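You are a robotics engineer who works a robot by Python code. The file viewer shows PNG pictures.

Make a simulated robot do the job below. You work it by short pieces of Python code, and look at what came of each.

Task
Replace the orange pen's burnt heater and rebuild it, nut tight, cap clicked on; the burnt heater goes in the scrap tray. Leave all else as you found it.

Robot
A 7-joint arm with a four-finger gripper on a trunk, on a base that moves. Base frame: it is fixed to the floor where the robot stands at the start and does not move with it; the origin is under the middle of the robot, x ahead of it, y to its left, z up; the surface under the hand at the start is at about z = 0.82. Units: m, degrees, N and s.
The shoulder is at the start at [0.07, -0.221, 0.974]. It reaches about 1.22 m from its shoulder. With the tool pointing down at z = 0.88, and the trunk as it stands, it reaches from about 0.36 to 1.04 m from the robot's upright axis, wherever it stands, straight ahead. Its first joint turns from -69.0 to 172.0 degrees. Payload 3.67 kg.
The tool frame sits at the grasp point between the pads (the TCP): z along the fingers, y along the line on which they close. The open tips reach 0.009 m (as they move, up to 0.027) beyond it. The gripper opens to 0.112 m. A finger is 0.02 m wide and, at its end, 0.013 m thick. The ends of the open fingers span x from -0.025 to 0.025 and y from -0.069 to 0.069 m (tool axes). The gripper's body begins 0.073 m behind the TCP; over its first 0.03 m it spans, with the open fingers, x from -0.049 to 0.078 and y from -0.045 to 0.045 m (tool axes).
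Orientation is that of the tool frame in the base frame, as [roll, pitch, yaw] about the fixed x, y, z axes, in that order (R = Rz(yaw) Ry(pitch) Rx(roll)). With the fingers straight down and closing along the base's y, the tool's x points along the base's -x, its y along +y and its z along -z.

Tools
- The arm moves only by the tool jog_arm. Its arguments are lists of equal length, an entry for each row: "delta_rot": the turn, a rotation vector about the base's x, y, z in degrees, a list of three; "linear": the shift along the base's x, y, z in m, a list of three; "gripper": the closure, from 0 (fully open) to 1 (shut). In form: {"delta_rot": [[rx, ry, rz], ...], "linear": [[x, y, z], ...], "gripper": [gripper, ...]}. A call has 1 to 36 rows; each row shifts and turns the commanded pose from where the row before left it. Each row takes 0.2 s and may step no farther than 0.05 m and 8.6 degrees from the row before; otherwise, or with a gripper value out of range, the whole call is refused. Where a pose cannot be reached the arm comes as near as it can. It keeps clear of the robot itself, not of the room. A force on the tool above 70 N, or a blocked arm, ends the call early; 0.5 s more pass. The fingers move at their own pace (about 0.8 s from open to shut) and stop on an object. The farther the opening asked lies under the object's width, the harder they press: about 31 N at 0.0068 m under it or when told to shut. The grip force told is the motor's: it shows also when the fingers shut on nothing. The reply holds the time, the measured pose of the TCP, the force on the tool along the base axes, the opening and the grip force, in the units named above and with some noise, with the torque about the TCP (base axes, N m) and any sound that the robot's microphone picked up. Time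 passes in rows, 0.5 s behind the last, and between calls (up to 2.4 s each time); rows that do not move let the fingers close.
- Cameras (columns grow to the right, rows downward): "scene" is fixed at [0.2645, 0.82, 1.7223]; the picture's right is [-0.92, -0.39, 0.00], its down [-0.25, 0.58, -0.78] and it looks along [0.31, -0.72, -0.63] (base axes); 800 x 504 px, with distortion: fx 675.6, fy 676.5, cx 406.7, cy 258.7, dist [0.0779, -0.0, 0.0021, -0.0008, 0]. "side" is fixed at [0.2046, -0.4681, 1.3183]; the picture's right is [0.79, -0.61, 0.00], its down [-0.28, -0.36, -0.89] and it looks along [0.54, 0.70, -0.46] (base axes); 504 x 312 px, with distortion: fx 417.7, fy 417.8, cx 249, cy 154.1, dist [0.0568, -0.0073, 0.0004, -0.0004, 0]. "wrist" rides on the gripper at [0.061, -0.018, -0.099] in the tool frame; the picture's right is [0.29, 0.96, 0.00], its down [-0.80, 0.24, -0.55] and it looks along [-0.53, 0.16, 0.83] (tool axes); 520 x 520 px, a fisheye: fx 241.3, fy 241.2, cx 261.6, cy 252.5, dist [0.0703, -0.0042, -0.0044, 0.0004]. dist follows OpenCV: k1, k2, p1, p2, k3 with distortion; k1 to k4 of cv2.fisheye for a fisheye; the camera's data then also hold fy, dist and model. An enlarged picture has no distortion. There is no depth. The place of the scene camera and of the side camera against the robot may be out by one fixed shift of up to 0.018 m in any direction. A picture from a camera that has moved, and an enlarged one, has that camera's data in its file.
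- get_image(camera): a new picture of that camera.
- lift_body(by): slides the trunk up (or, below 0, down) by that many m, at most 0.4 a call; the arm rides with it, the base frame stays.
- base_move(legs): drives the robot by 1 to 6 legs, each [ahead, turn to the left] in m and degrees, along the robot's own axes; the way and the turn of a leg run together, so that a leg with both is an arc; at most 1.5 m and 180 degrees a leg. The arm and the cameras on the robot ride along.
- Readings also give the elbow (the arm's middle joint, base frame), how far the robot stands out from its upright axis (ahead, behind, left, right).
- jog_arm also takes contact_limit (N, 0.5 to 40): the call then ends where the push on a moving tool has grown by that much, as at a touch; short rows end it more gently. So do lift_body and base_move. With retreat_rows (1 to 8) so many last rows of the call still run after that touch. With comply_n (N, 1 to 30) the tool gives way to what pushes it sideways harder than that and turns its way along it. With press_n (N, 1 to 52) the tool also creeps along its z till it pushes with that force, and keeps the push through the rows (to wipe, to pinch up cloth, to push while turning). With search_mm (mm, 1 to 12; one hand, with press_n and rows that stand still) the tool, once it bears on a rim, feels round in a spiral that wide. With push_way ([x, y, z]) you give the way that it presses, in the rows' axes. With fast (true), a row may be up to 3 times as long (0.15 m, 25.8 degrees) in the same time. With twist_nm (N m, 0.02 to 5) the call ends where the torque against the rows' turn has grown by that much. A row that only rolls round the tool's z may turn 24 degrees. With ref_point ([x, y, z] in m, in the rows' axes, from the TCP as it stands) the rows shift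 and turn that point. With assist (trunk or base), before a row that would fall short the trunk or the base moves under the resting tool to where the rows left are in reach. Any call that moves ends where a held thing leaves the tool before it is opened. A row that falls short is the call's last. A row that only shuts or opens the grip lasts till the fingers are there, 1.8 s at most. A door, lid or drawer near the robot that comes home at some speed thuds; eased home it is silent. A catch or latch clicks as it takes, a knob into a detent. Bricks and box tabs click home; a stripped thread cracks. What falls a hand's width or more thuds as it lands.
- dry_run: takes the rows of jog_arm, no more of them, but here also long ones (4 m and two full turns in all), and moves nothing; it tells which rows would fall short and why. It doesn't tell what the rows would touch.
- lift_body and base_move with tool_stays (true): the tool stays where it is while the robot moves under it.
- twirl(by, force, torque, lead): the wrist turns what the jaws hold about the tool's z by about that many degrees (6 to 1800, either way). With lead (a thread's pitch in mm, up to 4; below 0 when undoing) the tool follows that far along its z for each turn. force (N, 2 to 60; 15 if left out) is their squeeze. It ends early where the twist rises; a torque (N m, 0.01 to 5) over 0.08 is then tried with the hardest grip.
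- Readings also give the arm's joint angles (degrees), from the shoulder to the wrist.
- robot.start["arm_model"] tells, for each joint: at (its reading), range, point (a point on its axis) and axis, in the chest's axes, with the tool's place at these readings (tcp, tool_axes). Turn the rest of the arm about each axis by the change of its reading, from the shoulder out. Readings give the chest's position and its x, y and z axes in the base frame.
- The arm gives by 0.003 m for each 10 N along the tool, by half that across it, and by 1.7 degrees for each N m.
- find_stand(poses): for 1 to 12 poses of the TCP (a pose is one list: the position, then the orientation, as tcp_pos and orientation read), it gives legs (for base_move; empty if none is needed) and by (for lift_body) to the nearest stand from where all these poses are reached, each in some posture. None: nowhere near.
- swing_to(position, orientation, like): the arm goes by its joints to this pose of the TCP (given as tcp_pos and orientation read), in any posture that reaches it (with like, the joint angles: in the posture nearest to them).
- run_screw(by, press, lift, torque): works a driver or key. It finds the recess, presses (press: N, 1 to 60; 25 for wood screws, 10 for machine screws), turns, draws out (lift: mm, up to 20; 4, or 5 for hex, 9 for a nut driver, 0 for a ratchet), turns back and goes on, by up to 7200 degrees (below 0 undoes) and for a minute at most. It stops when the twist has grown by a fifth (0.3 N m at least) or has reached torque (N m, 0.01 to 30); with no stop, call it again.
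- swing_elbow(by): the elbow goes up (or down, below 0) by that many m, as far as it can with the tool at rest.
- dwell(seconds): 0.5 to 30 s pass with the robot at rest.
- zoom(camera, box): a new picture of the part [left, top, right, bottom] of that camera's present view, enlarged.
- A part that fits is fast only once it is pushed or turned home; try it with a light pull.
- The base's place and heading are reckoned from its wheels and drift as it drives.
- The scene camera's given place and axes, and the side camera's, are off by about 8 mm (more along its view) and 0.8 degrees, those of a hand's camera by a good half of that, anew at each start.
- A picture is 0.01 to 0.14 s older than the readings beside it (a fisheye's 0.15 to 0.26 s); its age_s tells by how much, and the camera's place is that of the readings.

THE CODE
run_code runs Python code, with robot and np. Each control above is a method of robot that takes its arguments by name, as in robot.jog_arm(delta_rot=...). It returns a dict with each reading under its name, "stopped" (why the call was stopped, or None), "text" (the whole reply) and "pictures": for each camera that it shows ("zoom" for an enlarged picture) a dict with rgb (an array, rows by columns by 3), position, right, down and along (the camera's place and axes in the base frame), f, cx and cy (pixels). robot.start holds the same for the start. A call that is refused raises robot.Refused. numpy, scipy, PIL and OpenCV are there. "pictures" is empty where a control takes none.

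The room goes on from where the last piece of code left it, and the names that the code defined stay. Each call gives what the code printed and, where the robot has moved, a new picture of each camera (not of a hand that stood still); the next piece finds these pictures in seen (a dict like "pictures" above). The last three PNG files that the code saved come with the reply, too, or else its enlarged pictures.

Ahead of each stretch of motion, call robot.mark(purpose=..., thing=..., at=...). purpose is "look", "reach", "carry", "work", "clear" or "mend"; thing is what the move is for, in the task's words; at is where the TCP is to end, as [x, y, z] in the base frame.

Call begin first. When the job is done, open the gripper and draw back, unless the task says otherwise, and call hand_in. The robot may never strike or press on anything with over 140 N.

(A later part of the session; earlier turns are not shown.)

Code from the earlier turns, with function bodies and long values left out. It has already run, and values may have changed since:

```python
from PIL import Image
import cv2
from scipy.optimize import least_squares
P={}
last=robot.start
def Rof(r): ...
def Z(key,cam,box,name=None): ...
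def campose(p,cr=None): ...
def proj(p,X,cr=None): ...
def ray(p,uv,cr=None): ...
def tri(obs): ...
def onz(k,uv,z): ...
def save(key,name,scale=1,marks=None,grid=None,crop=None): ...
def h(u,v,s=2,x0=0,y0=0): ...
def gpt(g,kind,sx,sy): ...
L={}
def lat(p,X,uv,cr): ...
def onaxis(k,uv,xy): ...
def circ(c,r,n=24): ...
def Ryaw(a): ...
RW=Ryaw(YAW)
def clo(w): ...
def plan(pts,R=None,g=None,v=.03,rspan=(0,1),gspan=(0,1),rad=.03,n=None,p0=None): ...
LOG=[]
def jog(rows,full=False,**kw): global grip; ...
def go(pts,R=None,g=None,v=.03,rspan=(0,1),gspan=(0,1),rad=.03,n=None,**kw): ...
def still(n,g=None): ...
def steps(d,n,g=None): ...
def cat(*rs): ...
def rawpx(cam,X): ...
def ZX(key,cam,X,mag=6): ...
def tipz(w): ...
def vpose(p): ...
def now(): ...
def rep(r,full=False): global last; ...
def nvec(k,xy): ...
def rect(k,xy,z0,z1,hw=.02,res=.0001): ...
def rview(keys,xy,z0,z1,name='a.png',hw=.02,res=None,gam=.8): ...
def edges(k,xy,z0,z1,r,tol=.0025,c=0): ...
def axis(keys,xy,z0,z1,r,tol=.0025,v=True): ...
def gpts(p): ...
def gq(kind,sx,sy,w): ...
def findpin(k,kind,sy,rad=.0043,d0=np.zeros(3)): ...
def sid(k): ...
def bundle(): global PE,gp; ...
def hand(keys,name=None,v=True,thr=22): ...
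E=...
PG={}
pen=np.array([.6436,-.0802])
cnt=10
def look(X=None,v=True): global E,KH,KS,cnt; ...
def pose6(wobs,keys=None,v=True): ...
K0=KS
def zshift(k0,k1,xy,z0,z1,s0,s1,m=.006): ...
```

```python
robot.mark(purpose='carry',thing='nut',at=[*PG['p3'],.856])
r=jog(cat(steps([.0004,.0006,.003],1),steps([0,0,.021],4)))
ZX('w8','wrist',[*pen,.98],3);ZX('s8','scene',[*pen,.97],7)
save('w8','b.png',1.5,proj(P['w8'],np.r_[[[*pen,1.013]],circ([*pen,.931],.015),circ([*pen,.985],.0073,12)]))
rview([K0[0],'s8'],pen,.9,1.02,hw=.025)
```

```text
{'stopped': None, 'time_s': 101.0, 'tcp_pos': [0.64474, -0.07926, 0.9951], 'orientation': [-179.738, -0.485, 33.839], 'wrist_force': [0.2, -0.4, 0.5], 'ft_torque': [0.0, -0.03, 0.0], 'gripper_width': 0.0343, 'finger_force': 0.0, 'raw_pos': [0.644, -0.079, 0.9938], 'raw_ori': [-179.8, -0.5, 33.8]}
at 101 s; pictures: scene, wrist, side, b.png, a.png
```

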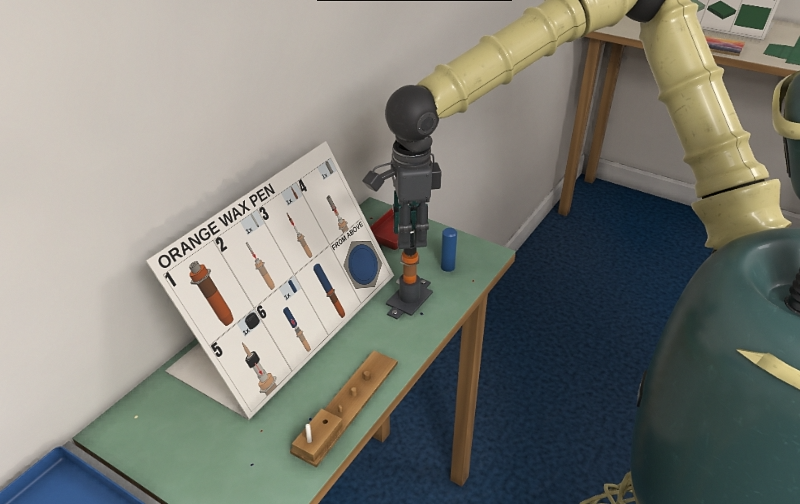

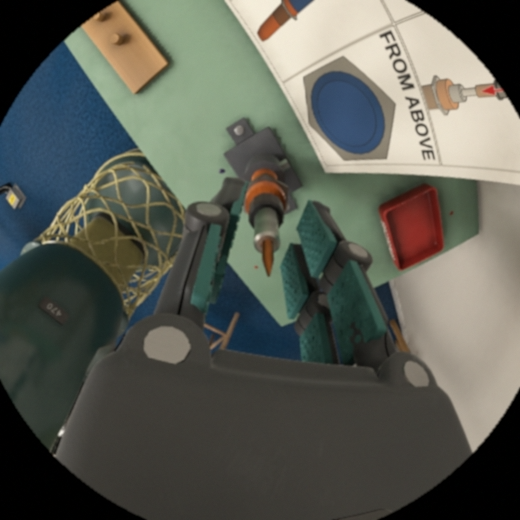

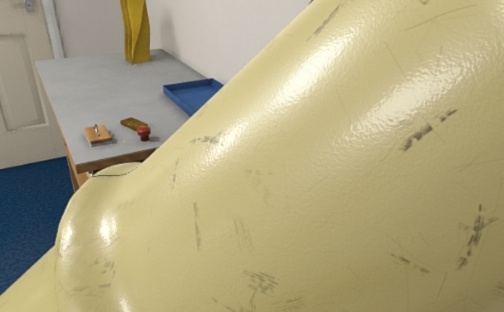

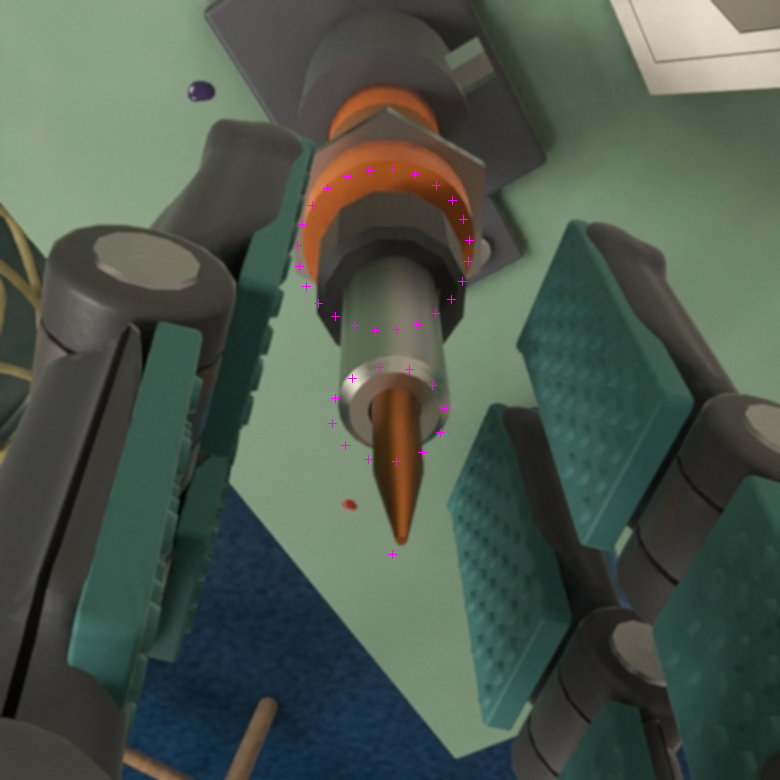

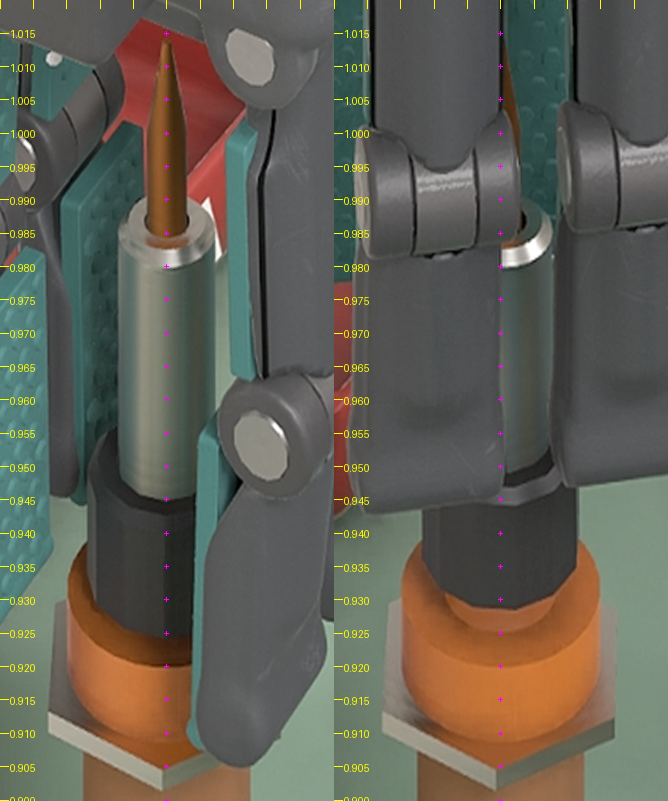

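```python
robot.mark(purpose='mend',thing='nut',at=[*pen,.967])
r=go([[*pen,.967]],RW,clo(.034),v=.01,full=True)
t=look([*pen,.96]);rview([K0[0]]+KS,pen,.9,1.02,hw=.025)
print(zshift(K0[0],KS[0],pen,.942,.950,-.005,.002,.012))
```

```text
{'stopped': None, 'time_s': 105.1, 'tcp_pos': [0.64326, -0.08147, 0.96731], 'orientation': [179.702, 0.106, -96.515], 'wrist_force': [-0.6, -0.4, 0.4], 'ft_torque': [0.04, 0.01, -0.04], 'gripper_width': 0.0343, 'finger_force': 0.0, 'raw_pos': [0.6439, -0.0811, 0.9665], 'raw_ori': [179.8, 0.1, -96.5]}
time_s: 105.1
tcp_pos: [0.6439, -0.0811, 0.9665]
orientation: [179.8, 0.1, -96.5]
wrist_force: [-0.6, -0.4, 0.4]
ft_torque: [0.04, 0.01, -0.04]
gripper_width: 0.0343
finger_force: 0.0
joint angles: [158.9, 7.9, 23.1, 110.8, -18.6, -53.9, -52.9]
elbow: [0.2884, -0.2793, 1.4444]
joints allow a turn about the tool's z of: [100.0, -150.0]
trunk travel left (down, up): [-0.422, 0.418]
robot x, y, heading: [-0.0008, -0.0013, -0.1]
stands out: [0.712, 0.28, 0.3, 0.356]
chest position: [-0.0002, -0.0005, 0.9736]
chest axes: [[1.0, 0.0, -0.0003], [0.0, 1.0, -0.0001], [0.0003, 0.0001, 1.0]]
true tcp [0.64305, -0.08006, 0.96745] corr mm [-0.21  1.41  0.14  0.71  0.39] [('sh15', -1, 47, 0.14), ('sh15', 1, 42, 0.19), ('dh15', -1, 34, 0.2), ('dh15', 1, 29, 0.12)]
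(np.float64(4.05), 0.96)
at 105 s; pictures: scene, wrist, side, a.png
```

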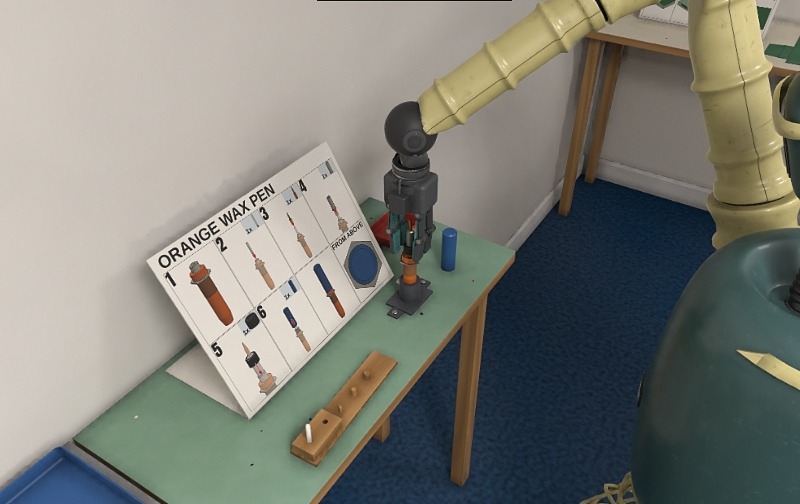

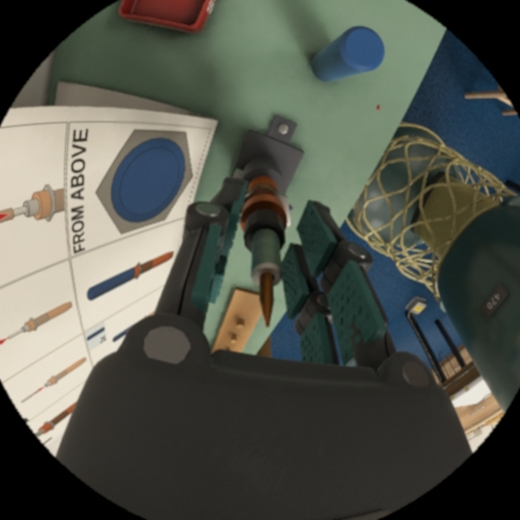

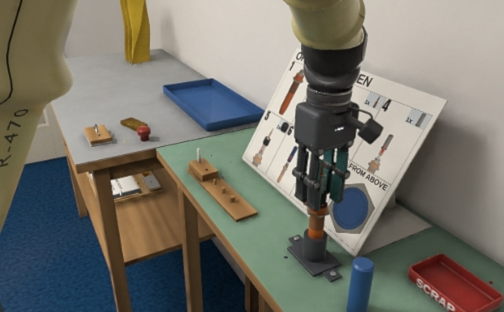

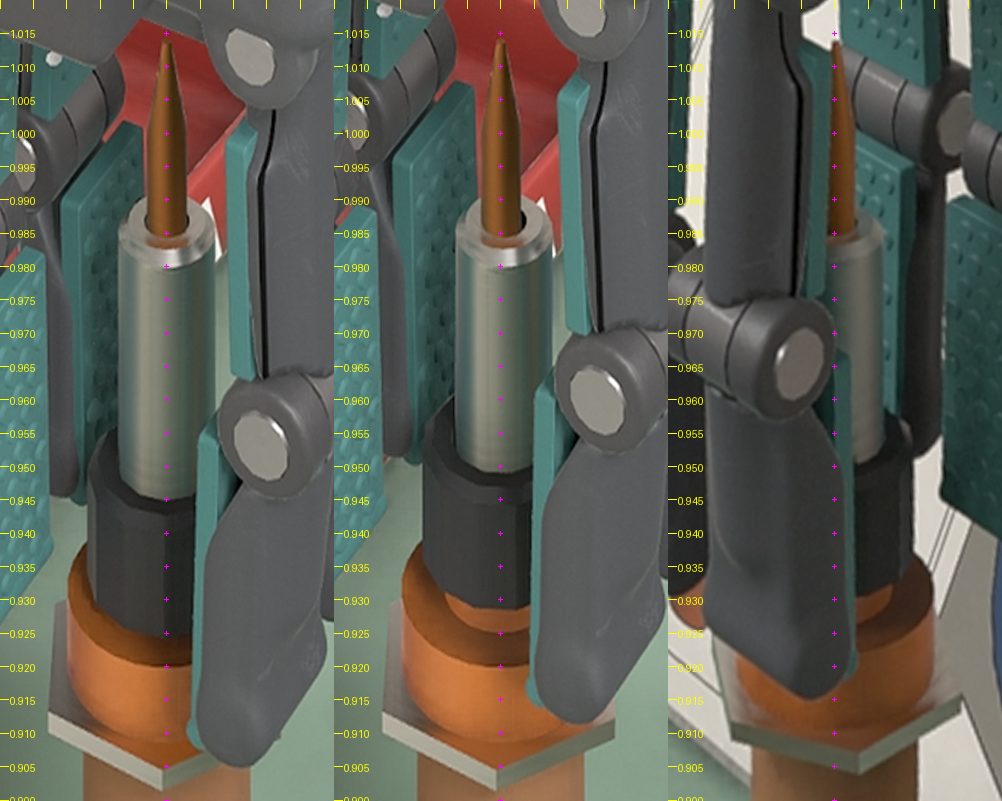

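```python
def look(X=None,v=True):
    global cnt,E,KS,KH
    cnt+=1;t=np.array(last['tcp_pos'])
    KH=['sh%d'%cnt,'dh%d'%cnt];ZX(KH[0],'scene',t+[0,0,.012],7);ZX(KH[1],'side',t+[0,0,.012],4.5)
    E=hand(KH,v=v)
    if X is not None:
        KS=['s%d'%cnt,'d%d'%cnt];ZX(KS[0],'scene',X,8);ZX(KS[1],'side',X,4.5)
    last['tcp_pos']=(t+E).tolist();LOG[-1]['true']=t+E
    return t+E
r=jog(cat(steps([.0003,0,-.001],1,clo(.027)),still(1,clo(.012))))
robot.mark(purpose='carry',thing='nut',at=[*PG['p3'],.857])
r=jog(cat(steps([0,0,.004],2),steps([0,0,.02],4)),contact_limit=8)
t=look([*pen,.97]);rview([K0[0]]+KS,pen,.91,1.03,hw=.025)
```

```text
{'stopped': None, 'time_s': 105.7, 'tcp_pos': [0.64308, -0.08097, 0.96622], 'orientation': [179.725, 0.121, -96.4], 'wrist_force': [-0.4, 0.7, 2.5], 'ft_torque': [0.0, 0.02, 0.05], 'gripper_width': 0.0209, 'finger_force': 27.2, 'raw_pos': [0.6438, -0.0804, 0.9663], 'raw_ori': [179.8, 0.1, -96.5]}
{'stopped': "stopped in row 3: the force on the tool changed by as much as was asked; the commanded pose now lies on the row's line, as far along as the tool got", 'time_s': 106.9, 'tcp_pos': [0.64343, -0.08142, 0.96745], 'orientation': [179.915, 0.119, -96.334], 'wrist_force': [3.0, -1.0, -0.5], 'ft_torque': [0.01, -0.05, 0.0], 'gripper_width': 0.0209, 'finger_force': 27.0, 'stopped in row 3': "the force on the tool changed by as much as was asked; the commanded pose now lies on the row's line, as far along as the tool got", 'raw_pos': [0.6436, -0.0796, 0.9678], 'raw_ori': [179.9, 0.2, -96.5]}
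true tcp [0.64336, -0.08027, 0.968] corr mm [-0.07  1.15  0.55 -0.3  -0.14] [('sh16', -1, 48, 0.04), ('sh16', 1, 44, 0.05), ('dh16', -1, 33, 0.06), ('dh16', 1, 28, 0.1)]
at 107 s; pictures: scene, wrist, side, a.png
```

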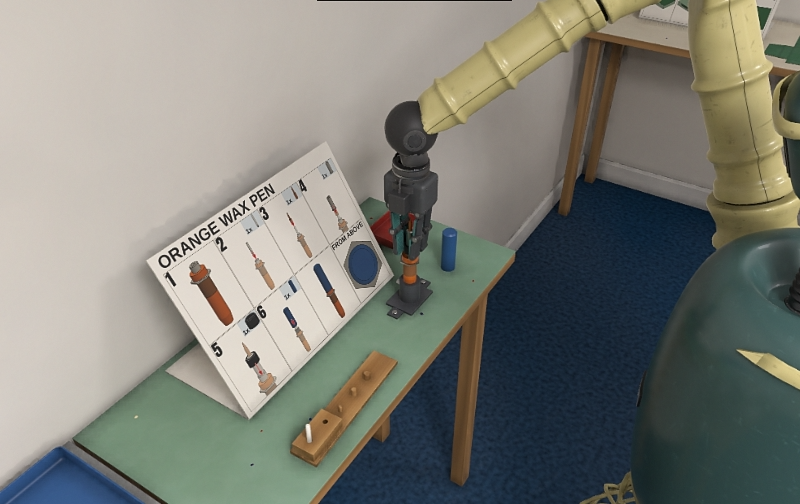

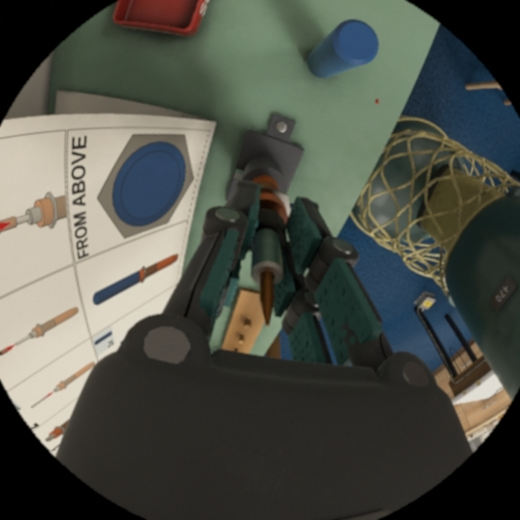

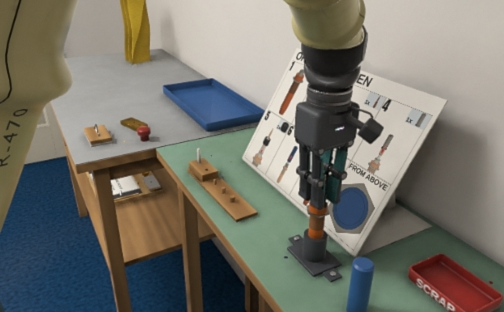

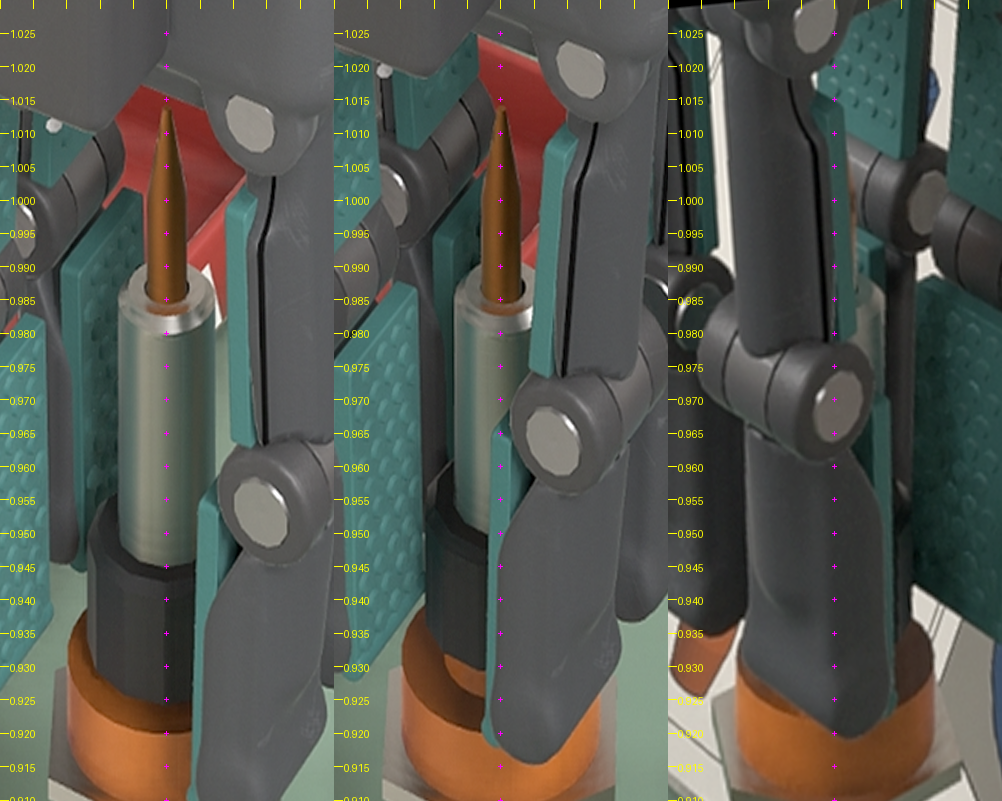

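```python
print(zshift('s15',KS[0],pen,.927,.934,-.007,-.003,.004),zshift('s15',KS[0],pen,.946,.954,-.007,-.003,.004))
rview(['s15',KS[0]],pen,.92,.965,hw=.014,gam=.6)
ZX('w9','wrist',[*pen,.955],5);save('w9','b.png',1.5)
```

```text
(np.float64(0.8), 0.97) (np.float64(0.8), 0.95)
at 107 s; pictures: a.png, b.png
```

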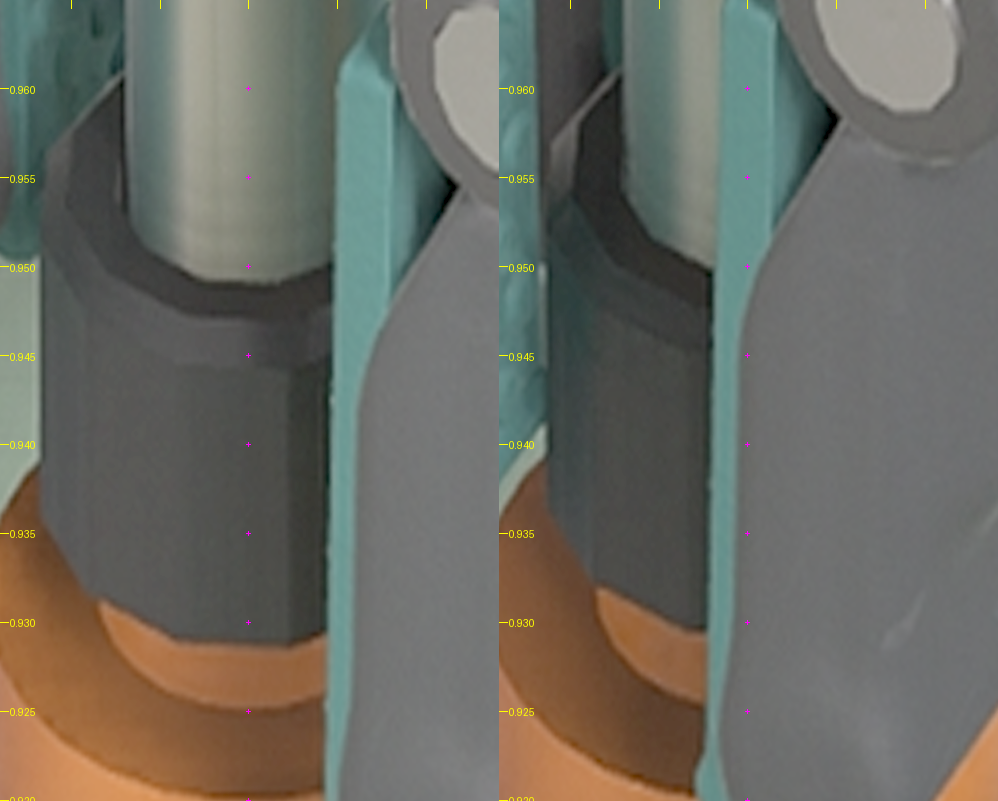

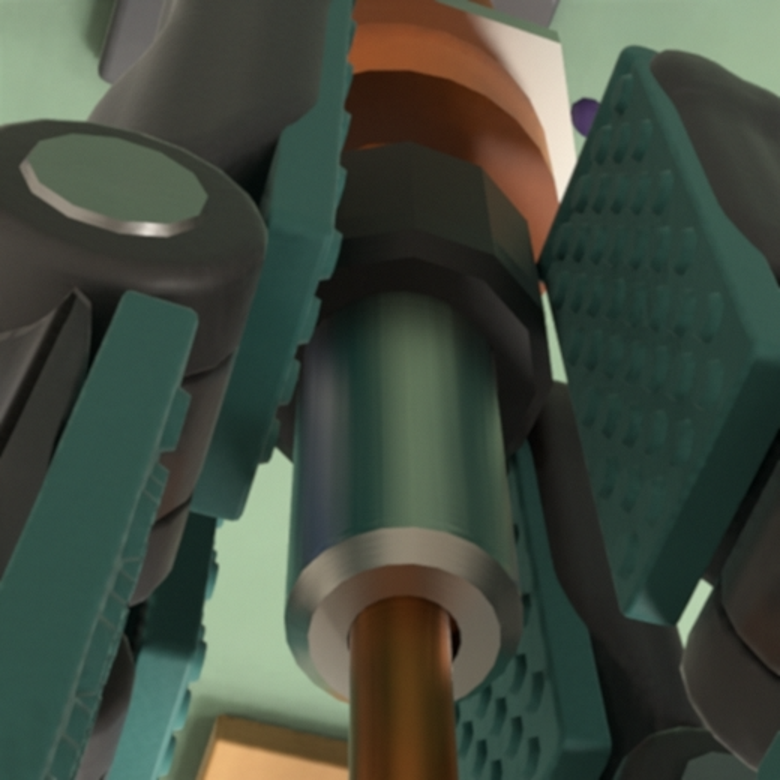

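```python
r=jog(cat(steps([.0009,0,.0005],1),steps([0,0,.004],2),steps([0,0,.02],4)),contact_limit=10)
t=look([*pen,.97]);rview([K0[0]]+KS,pen,.91,1.03,hw=.025)
```

```text
{'stopped': None, 'time_s': 108.7, 'tcp_pos': [0.64365, -0.08227, 0.99063], 'orientation': [179.834, 0.074, -96.398], 'wrist_force': [0.1, 0.4, -0.2], 'ft_torque': [-0.01, 0.03, -0.02], 'gripper_width': 0.0209, 'finger_force': 26.4, 'raw_pos': [0.6439, -0.0809, 0.9896], 'raw_ori': [179.8, 0.2, -96.5]}
true tcp [0.64393, -0.081, 0.99081] corr mm [ 0.28  1.27  0.18 -0.25 -0.17] [('sh17', -1, 47, 0.0), ('sh17', 1, 46, 0.02), ('dh17', -1, 39, 0.05), ('dh17', 1, 36, 0.04)]
at 109 s; pictures: scene, wrist, side, a.png
```

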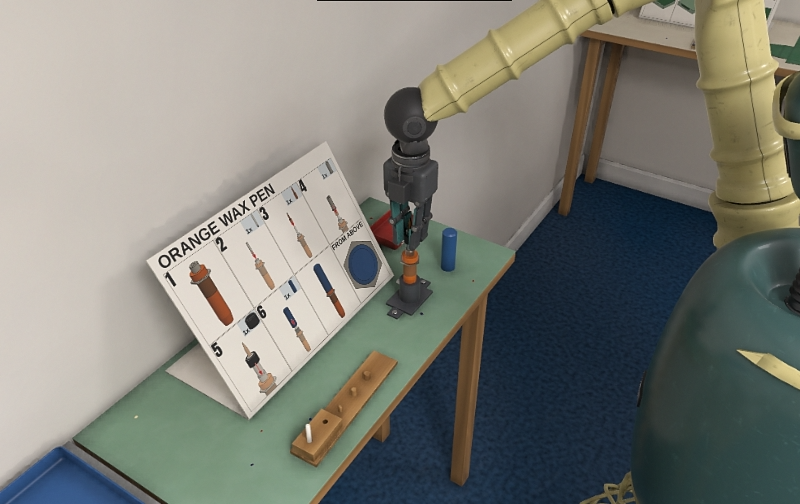

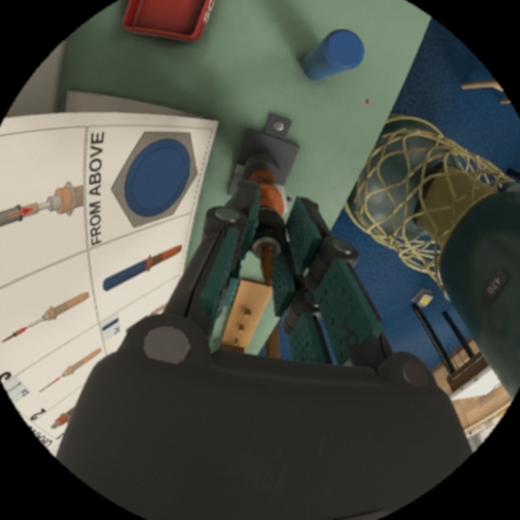

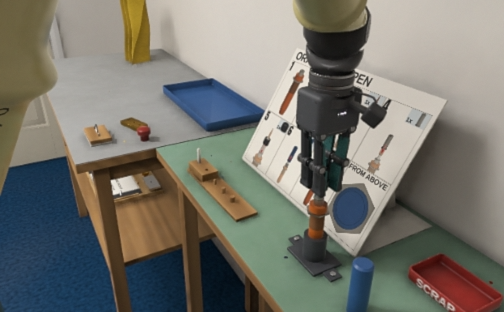

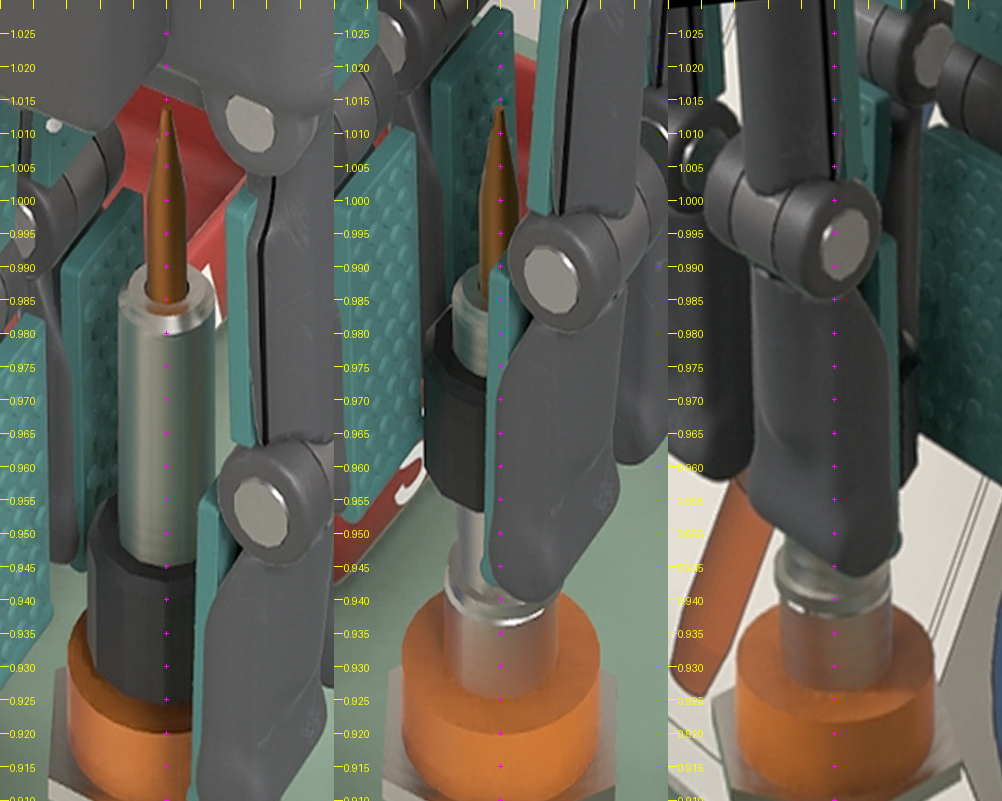

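```python
x,y,z=t;y+=.0007
p3=PG['p3']
rows=cat(steps([0,.0007,.006],1),steps([0,0,.022],2),plan([[x,y,1.072],[p3[0],p3[1]-.01,1.0],[*p3,.93],[*p3,.88]],RW,v=.04,rad=.024,p0=[x,y,z+.028]))
r=jog(rows)
t=look([*p3,.86]);rview(KS,p3,.81,.91,hw=.025)
ZX('s18p','scene',[*pen,.97],8);ZX('d18p','side',[*pen,.97],4.5);rview(['s18p','d18p'],pen,.92,1.02,'b.png')
print(r['elbow'],r['joint angles'])
```

```text
{'stopped': None, 'time_s': 112.0, 'tcp_pos': [0.6278, 0.13786, 0.88118], 'orientation': [-179.962, -0.011, -96.507], 'wrist_force': [-0.5, 0.3, 0.7], 'ft_torque': [0.02, 0.02, 0.02], 'gripper_width': 0.0209, 'finger_force': 26.5, 'raw_pos': [0.6276, 0.1373, 0.8805], 'raw_ori': [-179.9, -0.1, -96.4]}
true tcp [0.62676, 0.13665, 0.8812] corr mm [-1.04 -1.21  0.02  0.02 -0.39] [('sh18', -1, 23, 0.02), ('dh18', -1, 43, 0.05), ('dh18', 1, 31, 0.04)]
[0.3401, -0.1015, 1.4024] [151.3, -10.8, 33.4, 103.9, -10.3, -46.9, -42.2]
at 112 s; pictures: scene, wrist, side, a.png, b.png
```

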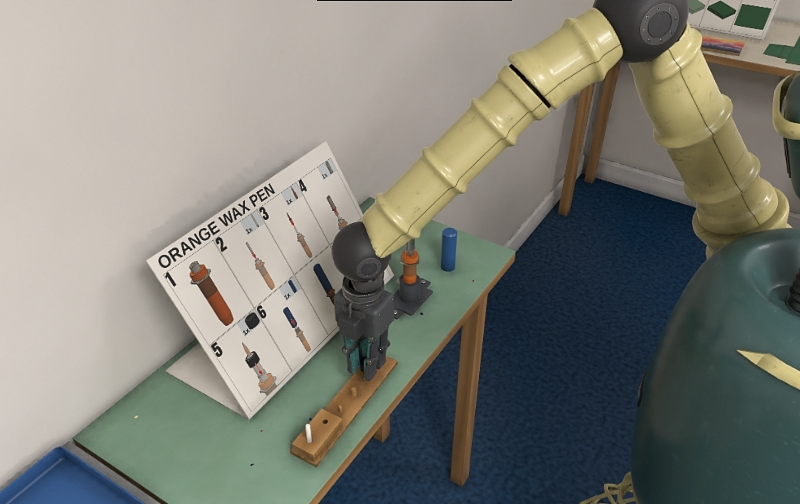

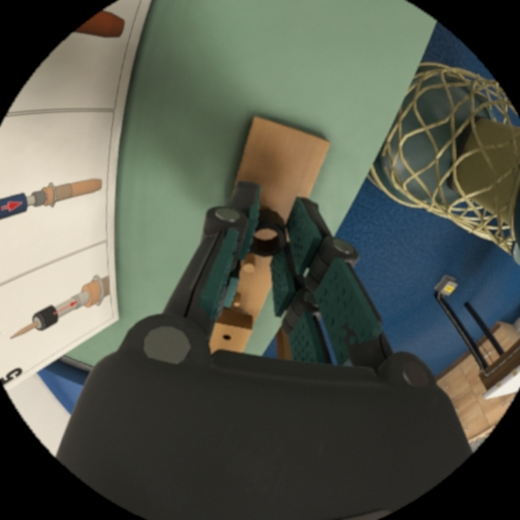

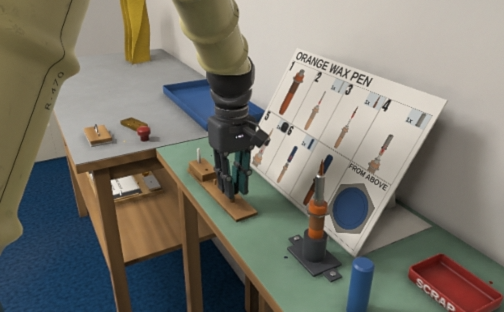

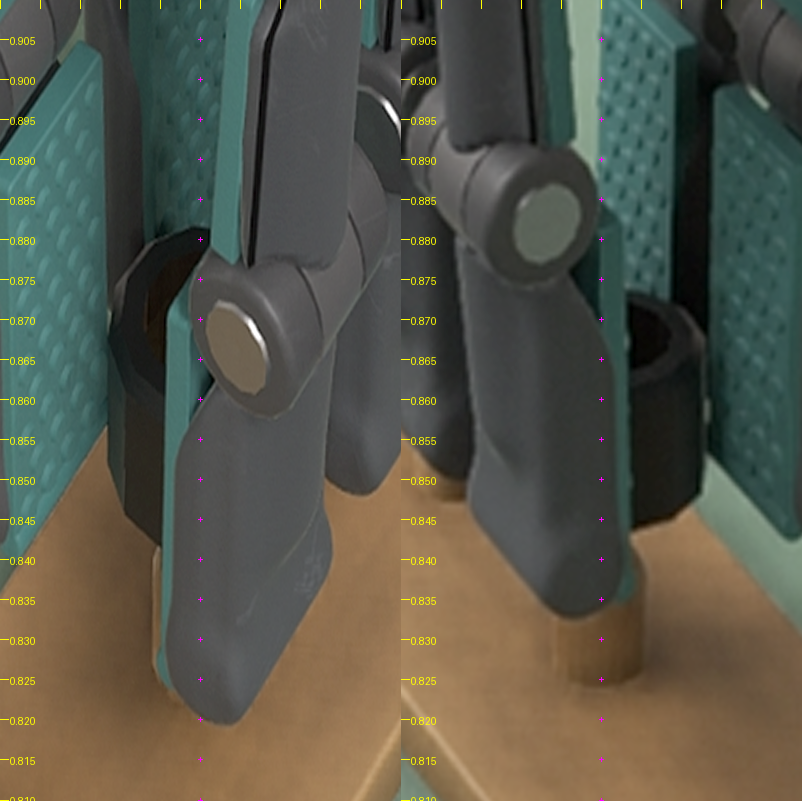

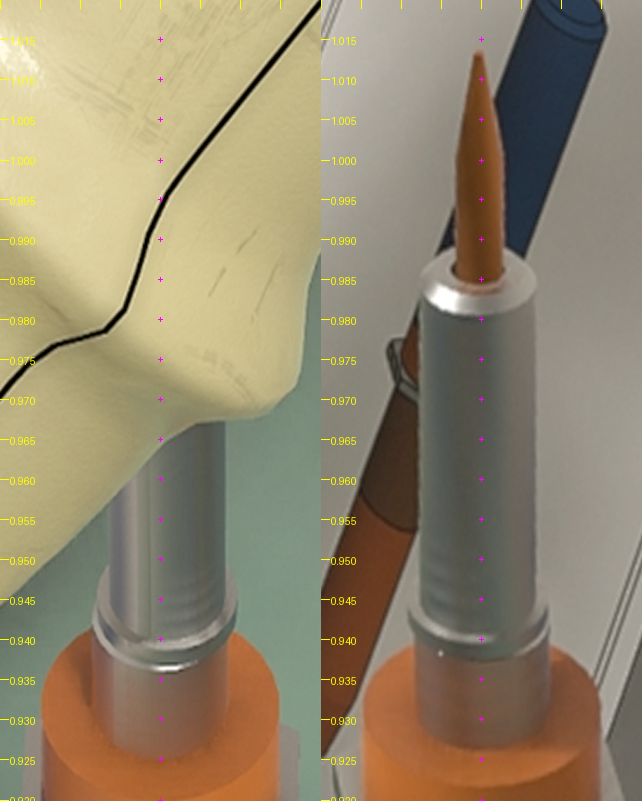

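```python
def solve2(keys,xy,offs): return np.linalg.solve(np.array([nvec(k,xy) for k in keys]),np.array(offs)*1e-3)
r=jog(cat(steps([-.0004,.0016,-.005],1),steps([0,0,-.015],3),steps([0,0,-.008],5)),contact_limit=3)
t=look([*p3,.85]);rview(KS,p3,.81,.89,hw=.025)
```

```text
{'stopped': "stopped in row 8: the force on the tool changed by as much as was asked; the commanded pose now lies on the row's line, as far along as the tool got", 'time_s': 114.1, 'tcp_pos': [0.62602, 0.14029, 0.857], 'orientation': [-179.809, -0.034, -96.465], 'wrist_force': [0.7, 0.2, -0.2], 'ft_torque': [0.02, 0.03, 0.02], 'gripper_width': 0.0209, 'finger_force': 26.6, 'stopped in row 8': "the force on the tool changed by as much as was asked; the commanded pose now lies on the row's line, as far along as the tool got", 'raw_pos': [0.6261, 0.1423, 0.8569], 'raw_ori': [-179.9, -0.1, -96.4]}
true tcp [0.62604, 0.14069, 0.85745] corr mm [ 0.02  0.4   0.45  0.   -0.27] [('dh19', -1, 34, 0.04), ('dh19', 1, 29, 0.05)]
at 114 s; pictures: scene, wrist, side, a.png
```

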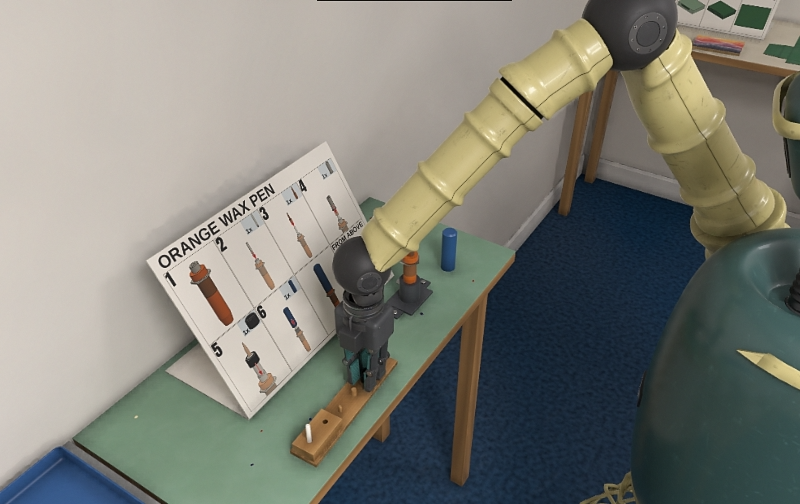

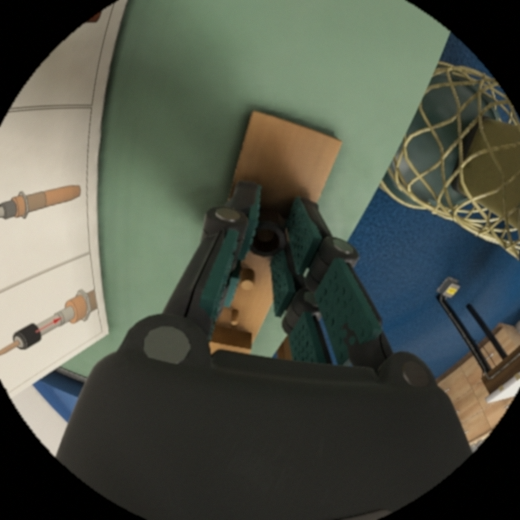

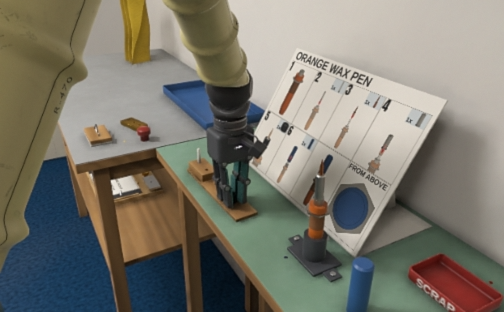

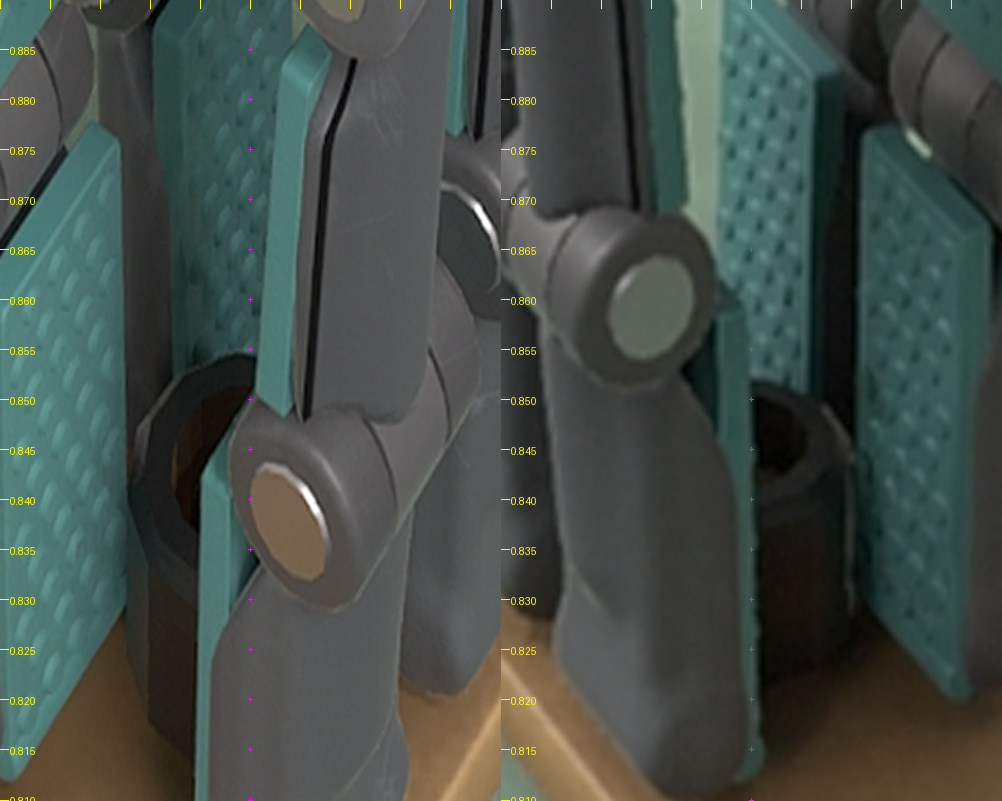

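```python
def findpin(k,kind,sy,rad=.0043,d0=np.zeros(3)):
    p=P[k];o,_=campose(p);sx=1 if (o-p['tcp'])@p['R'][:,0]>0 else -1
    c=p['tcp']+d0+p['R']@gq(kind,sx,sy,p['w']);s=np.arange(-100,101)*1e-4
    A,B=np.meshgrid(s,s);X=c+A[...,None]*p['R'][:,1]+B[...,None]*p['R'][:,2]
    uv=proj(p,X).astype('float32');im=cv2.remap(np.asarray(p['rgb']).astype('uint8'),uv[...,0],uv[...,1],cv2.INTER_CUBIC)
    rr=np.hypot(*np.meshgrid(np.arange(-60,61),np.arange(-60,61)))*1e-4
    T=-(rr-rad)*np.exp(-((rr-rad)/.0005)**2/2);T[T>0]/=T[T>0].sum();T[T<0]/=-T[T<0].sum();ms=[]
    for ch in range(3):
        gr=im[...,ch].astype('float32');gr=np.minimum(gr,np.median(gr[80:121,80:121])+5)
        ms.append(np.maximum(0,cv2.matchTemplate(gr,T.astype('float32'),cv2.TM_CCORR)))
    m=np.sqrt(np.mean(np.square(ms),0));j,i=np.unravel_index(m.argmax(),m.shape)
    vis=im.copy();cv2.circle(vis,(int(i+60),int(j+60)),int(rad*1e4),(255,0,255),1)
    return sx,uv[j+60,i+60].astype(float),float(m.max()),vis
hand.__defaults__=(None,True,13)
hand(['sh18','dh18']);e=hand(KH,'c.png');t=P[KH[0]]['tcp']+e;last['tcp_pos']=t.tolist();nutdown=t.copy()
def approach(pts,fin=.024,nf=4,R=None,g=None,v=.045,rad=.03,p0=None,**kw):
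    end=np.array(pts[-1],float);w=np.linspace(1.7,.3,nf);w/=w.sum()
    a=plan(list(pts[:-1])+[end+[0,0,fin]],R,g,v=v,rad=rad,p0=p0,**kw)
    return cat(a,dict(delta_rot=[[0,0,0]]*nf,linear=[[0,0,-fin*x] for x in w],gripper=[a['gripper'][-1]]*nf))
robot.mark(purpose='clear',thing='nut',at=t.tolist())
jog(cat(still(1,clo(.024)),still(1,clo(.034))))
robot.mark(purpose='reach',thing='sleeve',at=[*pen,.997])
x,y,z=t
r=jog(approach([[x,y,.92],[pen[0]-.002,pen[1]+.07,1.055],[*pen,1.055],[pen[0]+.0002,pen[1]+.0003,.997]],fin=.025,nf=4,g=clo(.028),gspan=(.3,.7),p0=t))
t=look([*pen,.97]);rview(KS,pen,.91,1.03,hw=.025)
ZX('snut','scene',[*p3,.835],10);ZX('dnut','side',[*p3,.835],7);rview(['snut','dnut'],p3,.81,.87,'b.png')
for z in(.948,.955): axis(KS,pen,z,z+.004,.0073,.0015)
```

```text
true tcp [0.62685, 0.13668, 0.8812] corr mm [-0.95 -1.18  0.02 -0.28 -0.37] [('sh18', -1, 23, 0.06), ('sh18', 1, 19, 0.08), ('dh18', -1, 43, 0.11), ('dh18', 1, 31, 0.04)]
true tcp [0.62573, 0.14017, 0.85789] corr mm [-0.29 -0.12  0.89 -0.36 -0.2 ] [('sh19', -1, 21, 0.11), ('sh19', 1, 19, 0.12), ('dh19', -1, 34, 0.15), ('dh19', 1, 29, 0.09)]
{'stopped': None, 'time_s': 114.9, 'tcp_pos': [0.62598, 0.14048, 0.8569], 'orientation': [-179.831, -0.042, -96.47], 'wrist_force': [-0.1, -0.1, 0.5], 'mean force': [0.29, 0.03, -0.01], 'ft_torque': [-0.03, 0.0, -0.04], 'gripper_width': 0.0339, 'finger_force': 0.0, 'raw_pos': [0.6261, 0.1425, 0.8567], 'raw_ori': [-179.9, -0.1, -96.4]}
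{'stopped': None, 'time_s': 118.1, 'tcp_pos': [0.64393, -0.07829, 0.99588], 'orientation': [179.926, -0.226, -96.466], 'wrist_force': [0.1, -0.3, 0.4], 'ft_torque': [0.0, 0.01, -0.03], 'gripper_width': 0.0293, 'finger_force': 0.0, 'raw_pos': [0.6435, -0.0801, 0.996], 'raw_ori': [180.0, -0.4, -96.5]}
true tcp [0.64448, -0.0795, 0.99646] corr mm [ 0.55 -1.21  0.58  0.28  0.36] [('sh20', -1, 48, 0.04), ('sh20', 1, 46, 0.04), ('dh20', -1, 41, 0.05), ('dh20', 1, 37, 0.04)]
z 0.948-0.952 xy [0.64241, -0.0806] off mm [ 1.25 -0.48] dia [15.1  14.45] str [ 2.1  0.5 19.4 21.3]
z 0.955-0.959 xy [0.64335, -0.08075] off mm [0.45 0.25] dia [14.1 13. ] str [ 1.1  0.2  0.2 20. ]
at 118 s; pictures: scene, wrist, side, c.png, a.png, b.png
```

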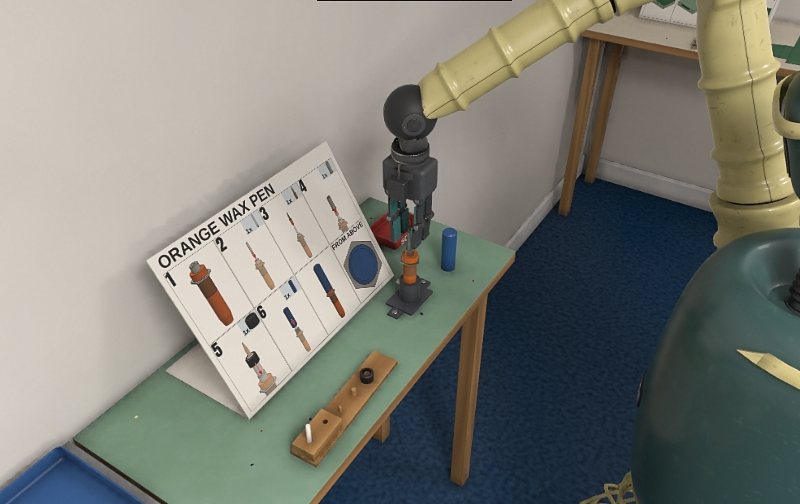

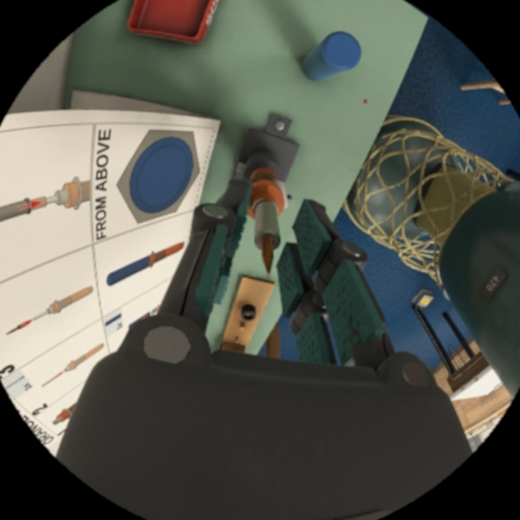

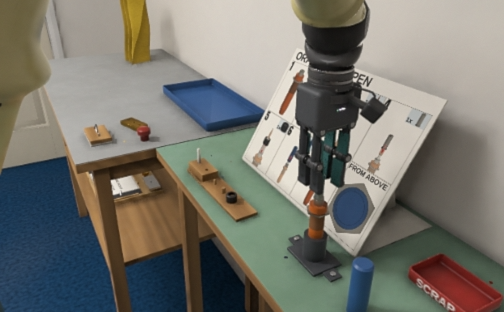

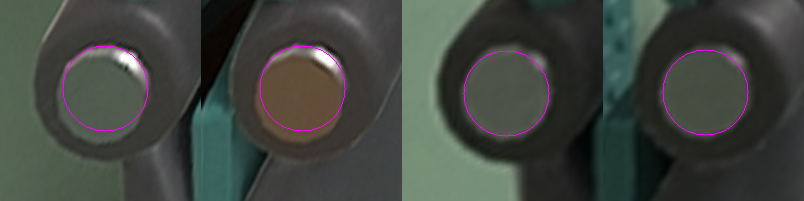

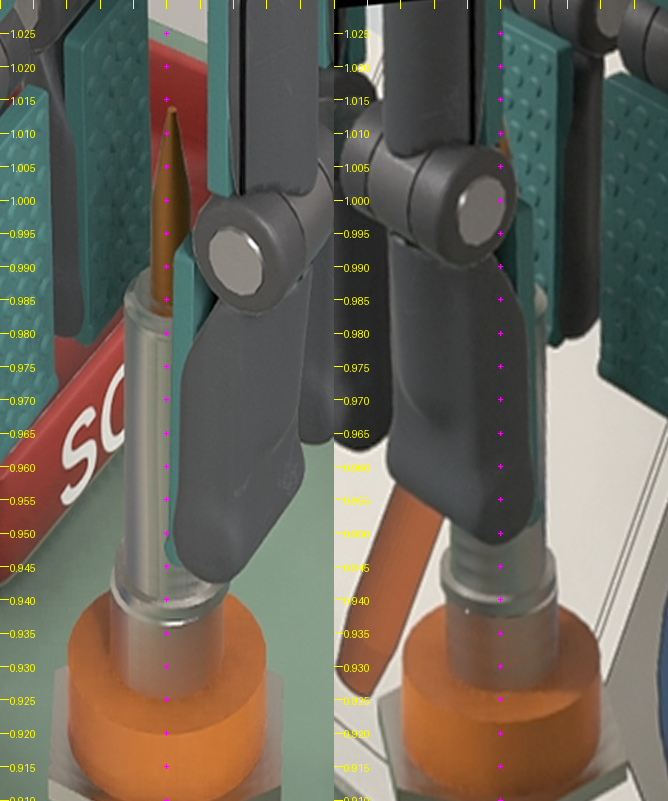

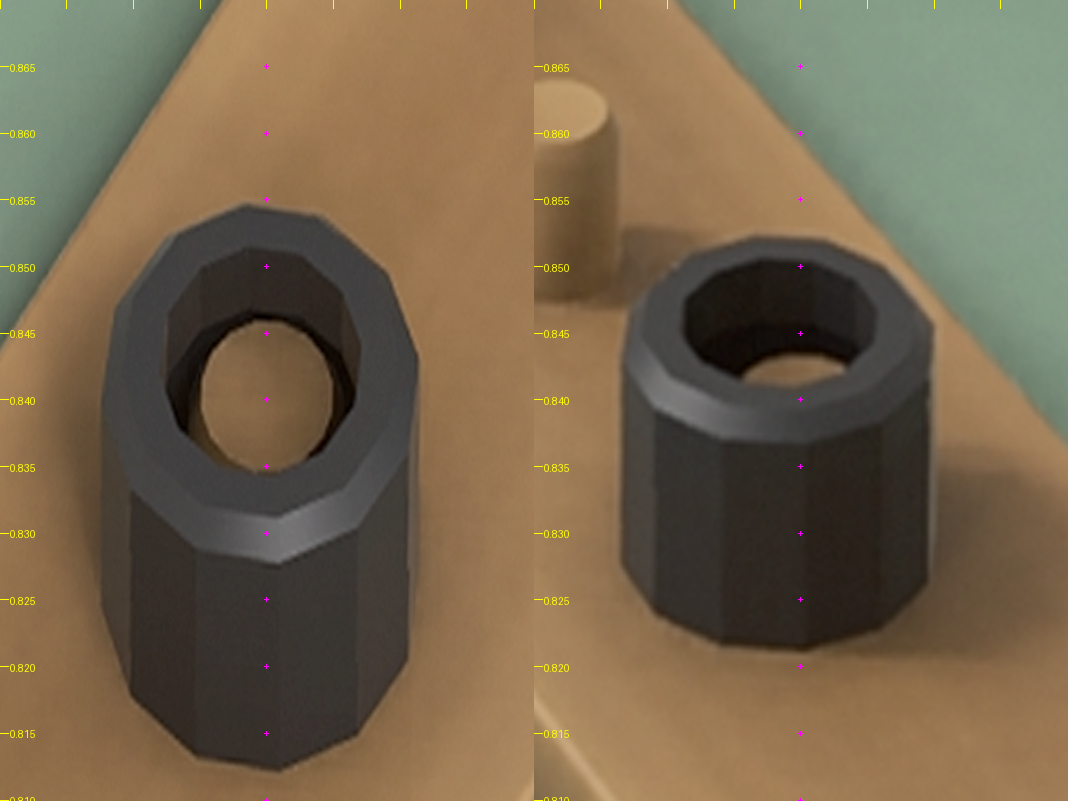

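```python
def hand(keys,name=None,v=True,thr=13):
    obs=[];vs=[]
    for k in keys:
        for sy in(-1,1):
            sx,uv,sc,vis=findpin(k,'j',sy);vs.append(vis)
            if sc>thr: obs.append((k,sx,sy,uv,sc))
    if name: Image.fromarray(np.concatenate(vs,1)).save(name)
    def f(d):
        r=[]
        for k,sx,sy,uv,sc in obs:
            p=P[k];X=p['tcp']+d[:3]+p['R']@gq('j',sx,sy,p['w']+d[3+(sx>0)]);o,dd=ray(p,uv)
            n=np.array([dd[1],-dd[0],0]);n/=np.linalg.norm(n);m=np.cross(n,dd)
            r+=[(X-o)@n/.00015,(X-o)@m/(.001 if p['cam']=='scene' else .0004)]
        return np.r_[r,d[:3]/.003,d[3:]/.001]
    s=least_squares(f,np.zeros(5),x_scale=1e-3)
    if v: print('true tcp',np.round(P[keys[0]]['tcp']+s.x[:3],5).tolist(),'corr mm',np.round(s.x*1e3,2),[round(o[4]) for o in obs],np.round(s.fun[:-5],1))
    return s.x[:3]
for i in(16,17,18,19,20): hand(['sh%d'%i,'dh%d'%i])
K1=KS
r=jog(cat(steps([-.0006,-.0007,0],1,clo(.02)),still(1,clo(.013)),still(1,clo(.0075))))
t=look([*pen,.97]);slgrip=t.copy()
rview(KS,pen,.92,1.02,hw=.025);ZX('w10','wrist',[*pen,.98],5);save('w10','b.png',1.5)
```

```text
true tcp [0.64335, -0.08029, 0.96803] corr mm [-0.08  1.13  0.58 -0.34 -0.08] [48, 44, 33, 29] [-0.1  0.   0.1  0.1 -0.   0.2  0.  -0.2]
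true tcp [0.64393, -0.08099, 0.9908] corr mm [ 0.28  1.28  0.17 -0.26 -0.14] [47, 46, 39, 36] [-0.  -0.   0.1 -0.   0.   0.1 -0.  -0.1]
true tcp [0.62684, 0.13676, 0.88114] corr mm [-0.96 -1.1  -0.04 -0.29 -0.37] [23, 19, 43, 31] [-0.  -0.2  0.1 -0.2  0.1  0.2 -0.  -0.1]
true tcp [0.62572, 0.14031, 0.85777] corr mm [-0.3   0.02  0.77 -0.37 -0.19] [21, 19, 34, 29] [-0.  -0.3  0.1 -0.3  0.1  0.2  0.  -0. ]
true tcp [0.64448, -0.07951, 0.99646] corr mm [ 0.55 -1.22  0.58  0.26  0.4 ] [48, 46, 41, 37] [ 0.  -0.  -0.   0.  -0.1  0.1  0.1 -0.1]
{'stopped': None, 'time_s': 119.3, 'tcp_pos': [0.64292, -0.07977, 0.99572], 'orientation': [-179.938, -0.148, -96.51], 'wrist_force': [-0.3, 0.2, -0.4], 'mean force': [-0.06, -0.12, 0.41], 'ft_torque': [-0.03, -0.01, -0.04], 'gripper_width': 0.0093, 'finger_force': 19.1, 'raw_pos': [0.6438, -0.0805, 0.996], 'raw_ori': [180.0, -0.3, -96.5]}
true tcp [0.64354, -0.07977, 0.99599] corr mm [ 0.62 -0.    0.27 -0.1  -0.1 ] [48, 47, 39, 39] [-0.   0.1  0.   0.1 -0.   0.1 -0.  -0.2]
at 119 s; pictures: scene, wrist, side, a.png, b.png
```

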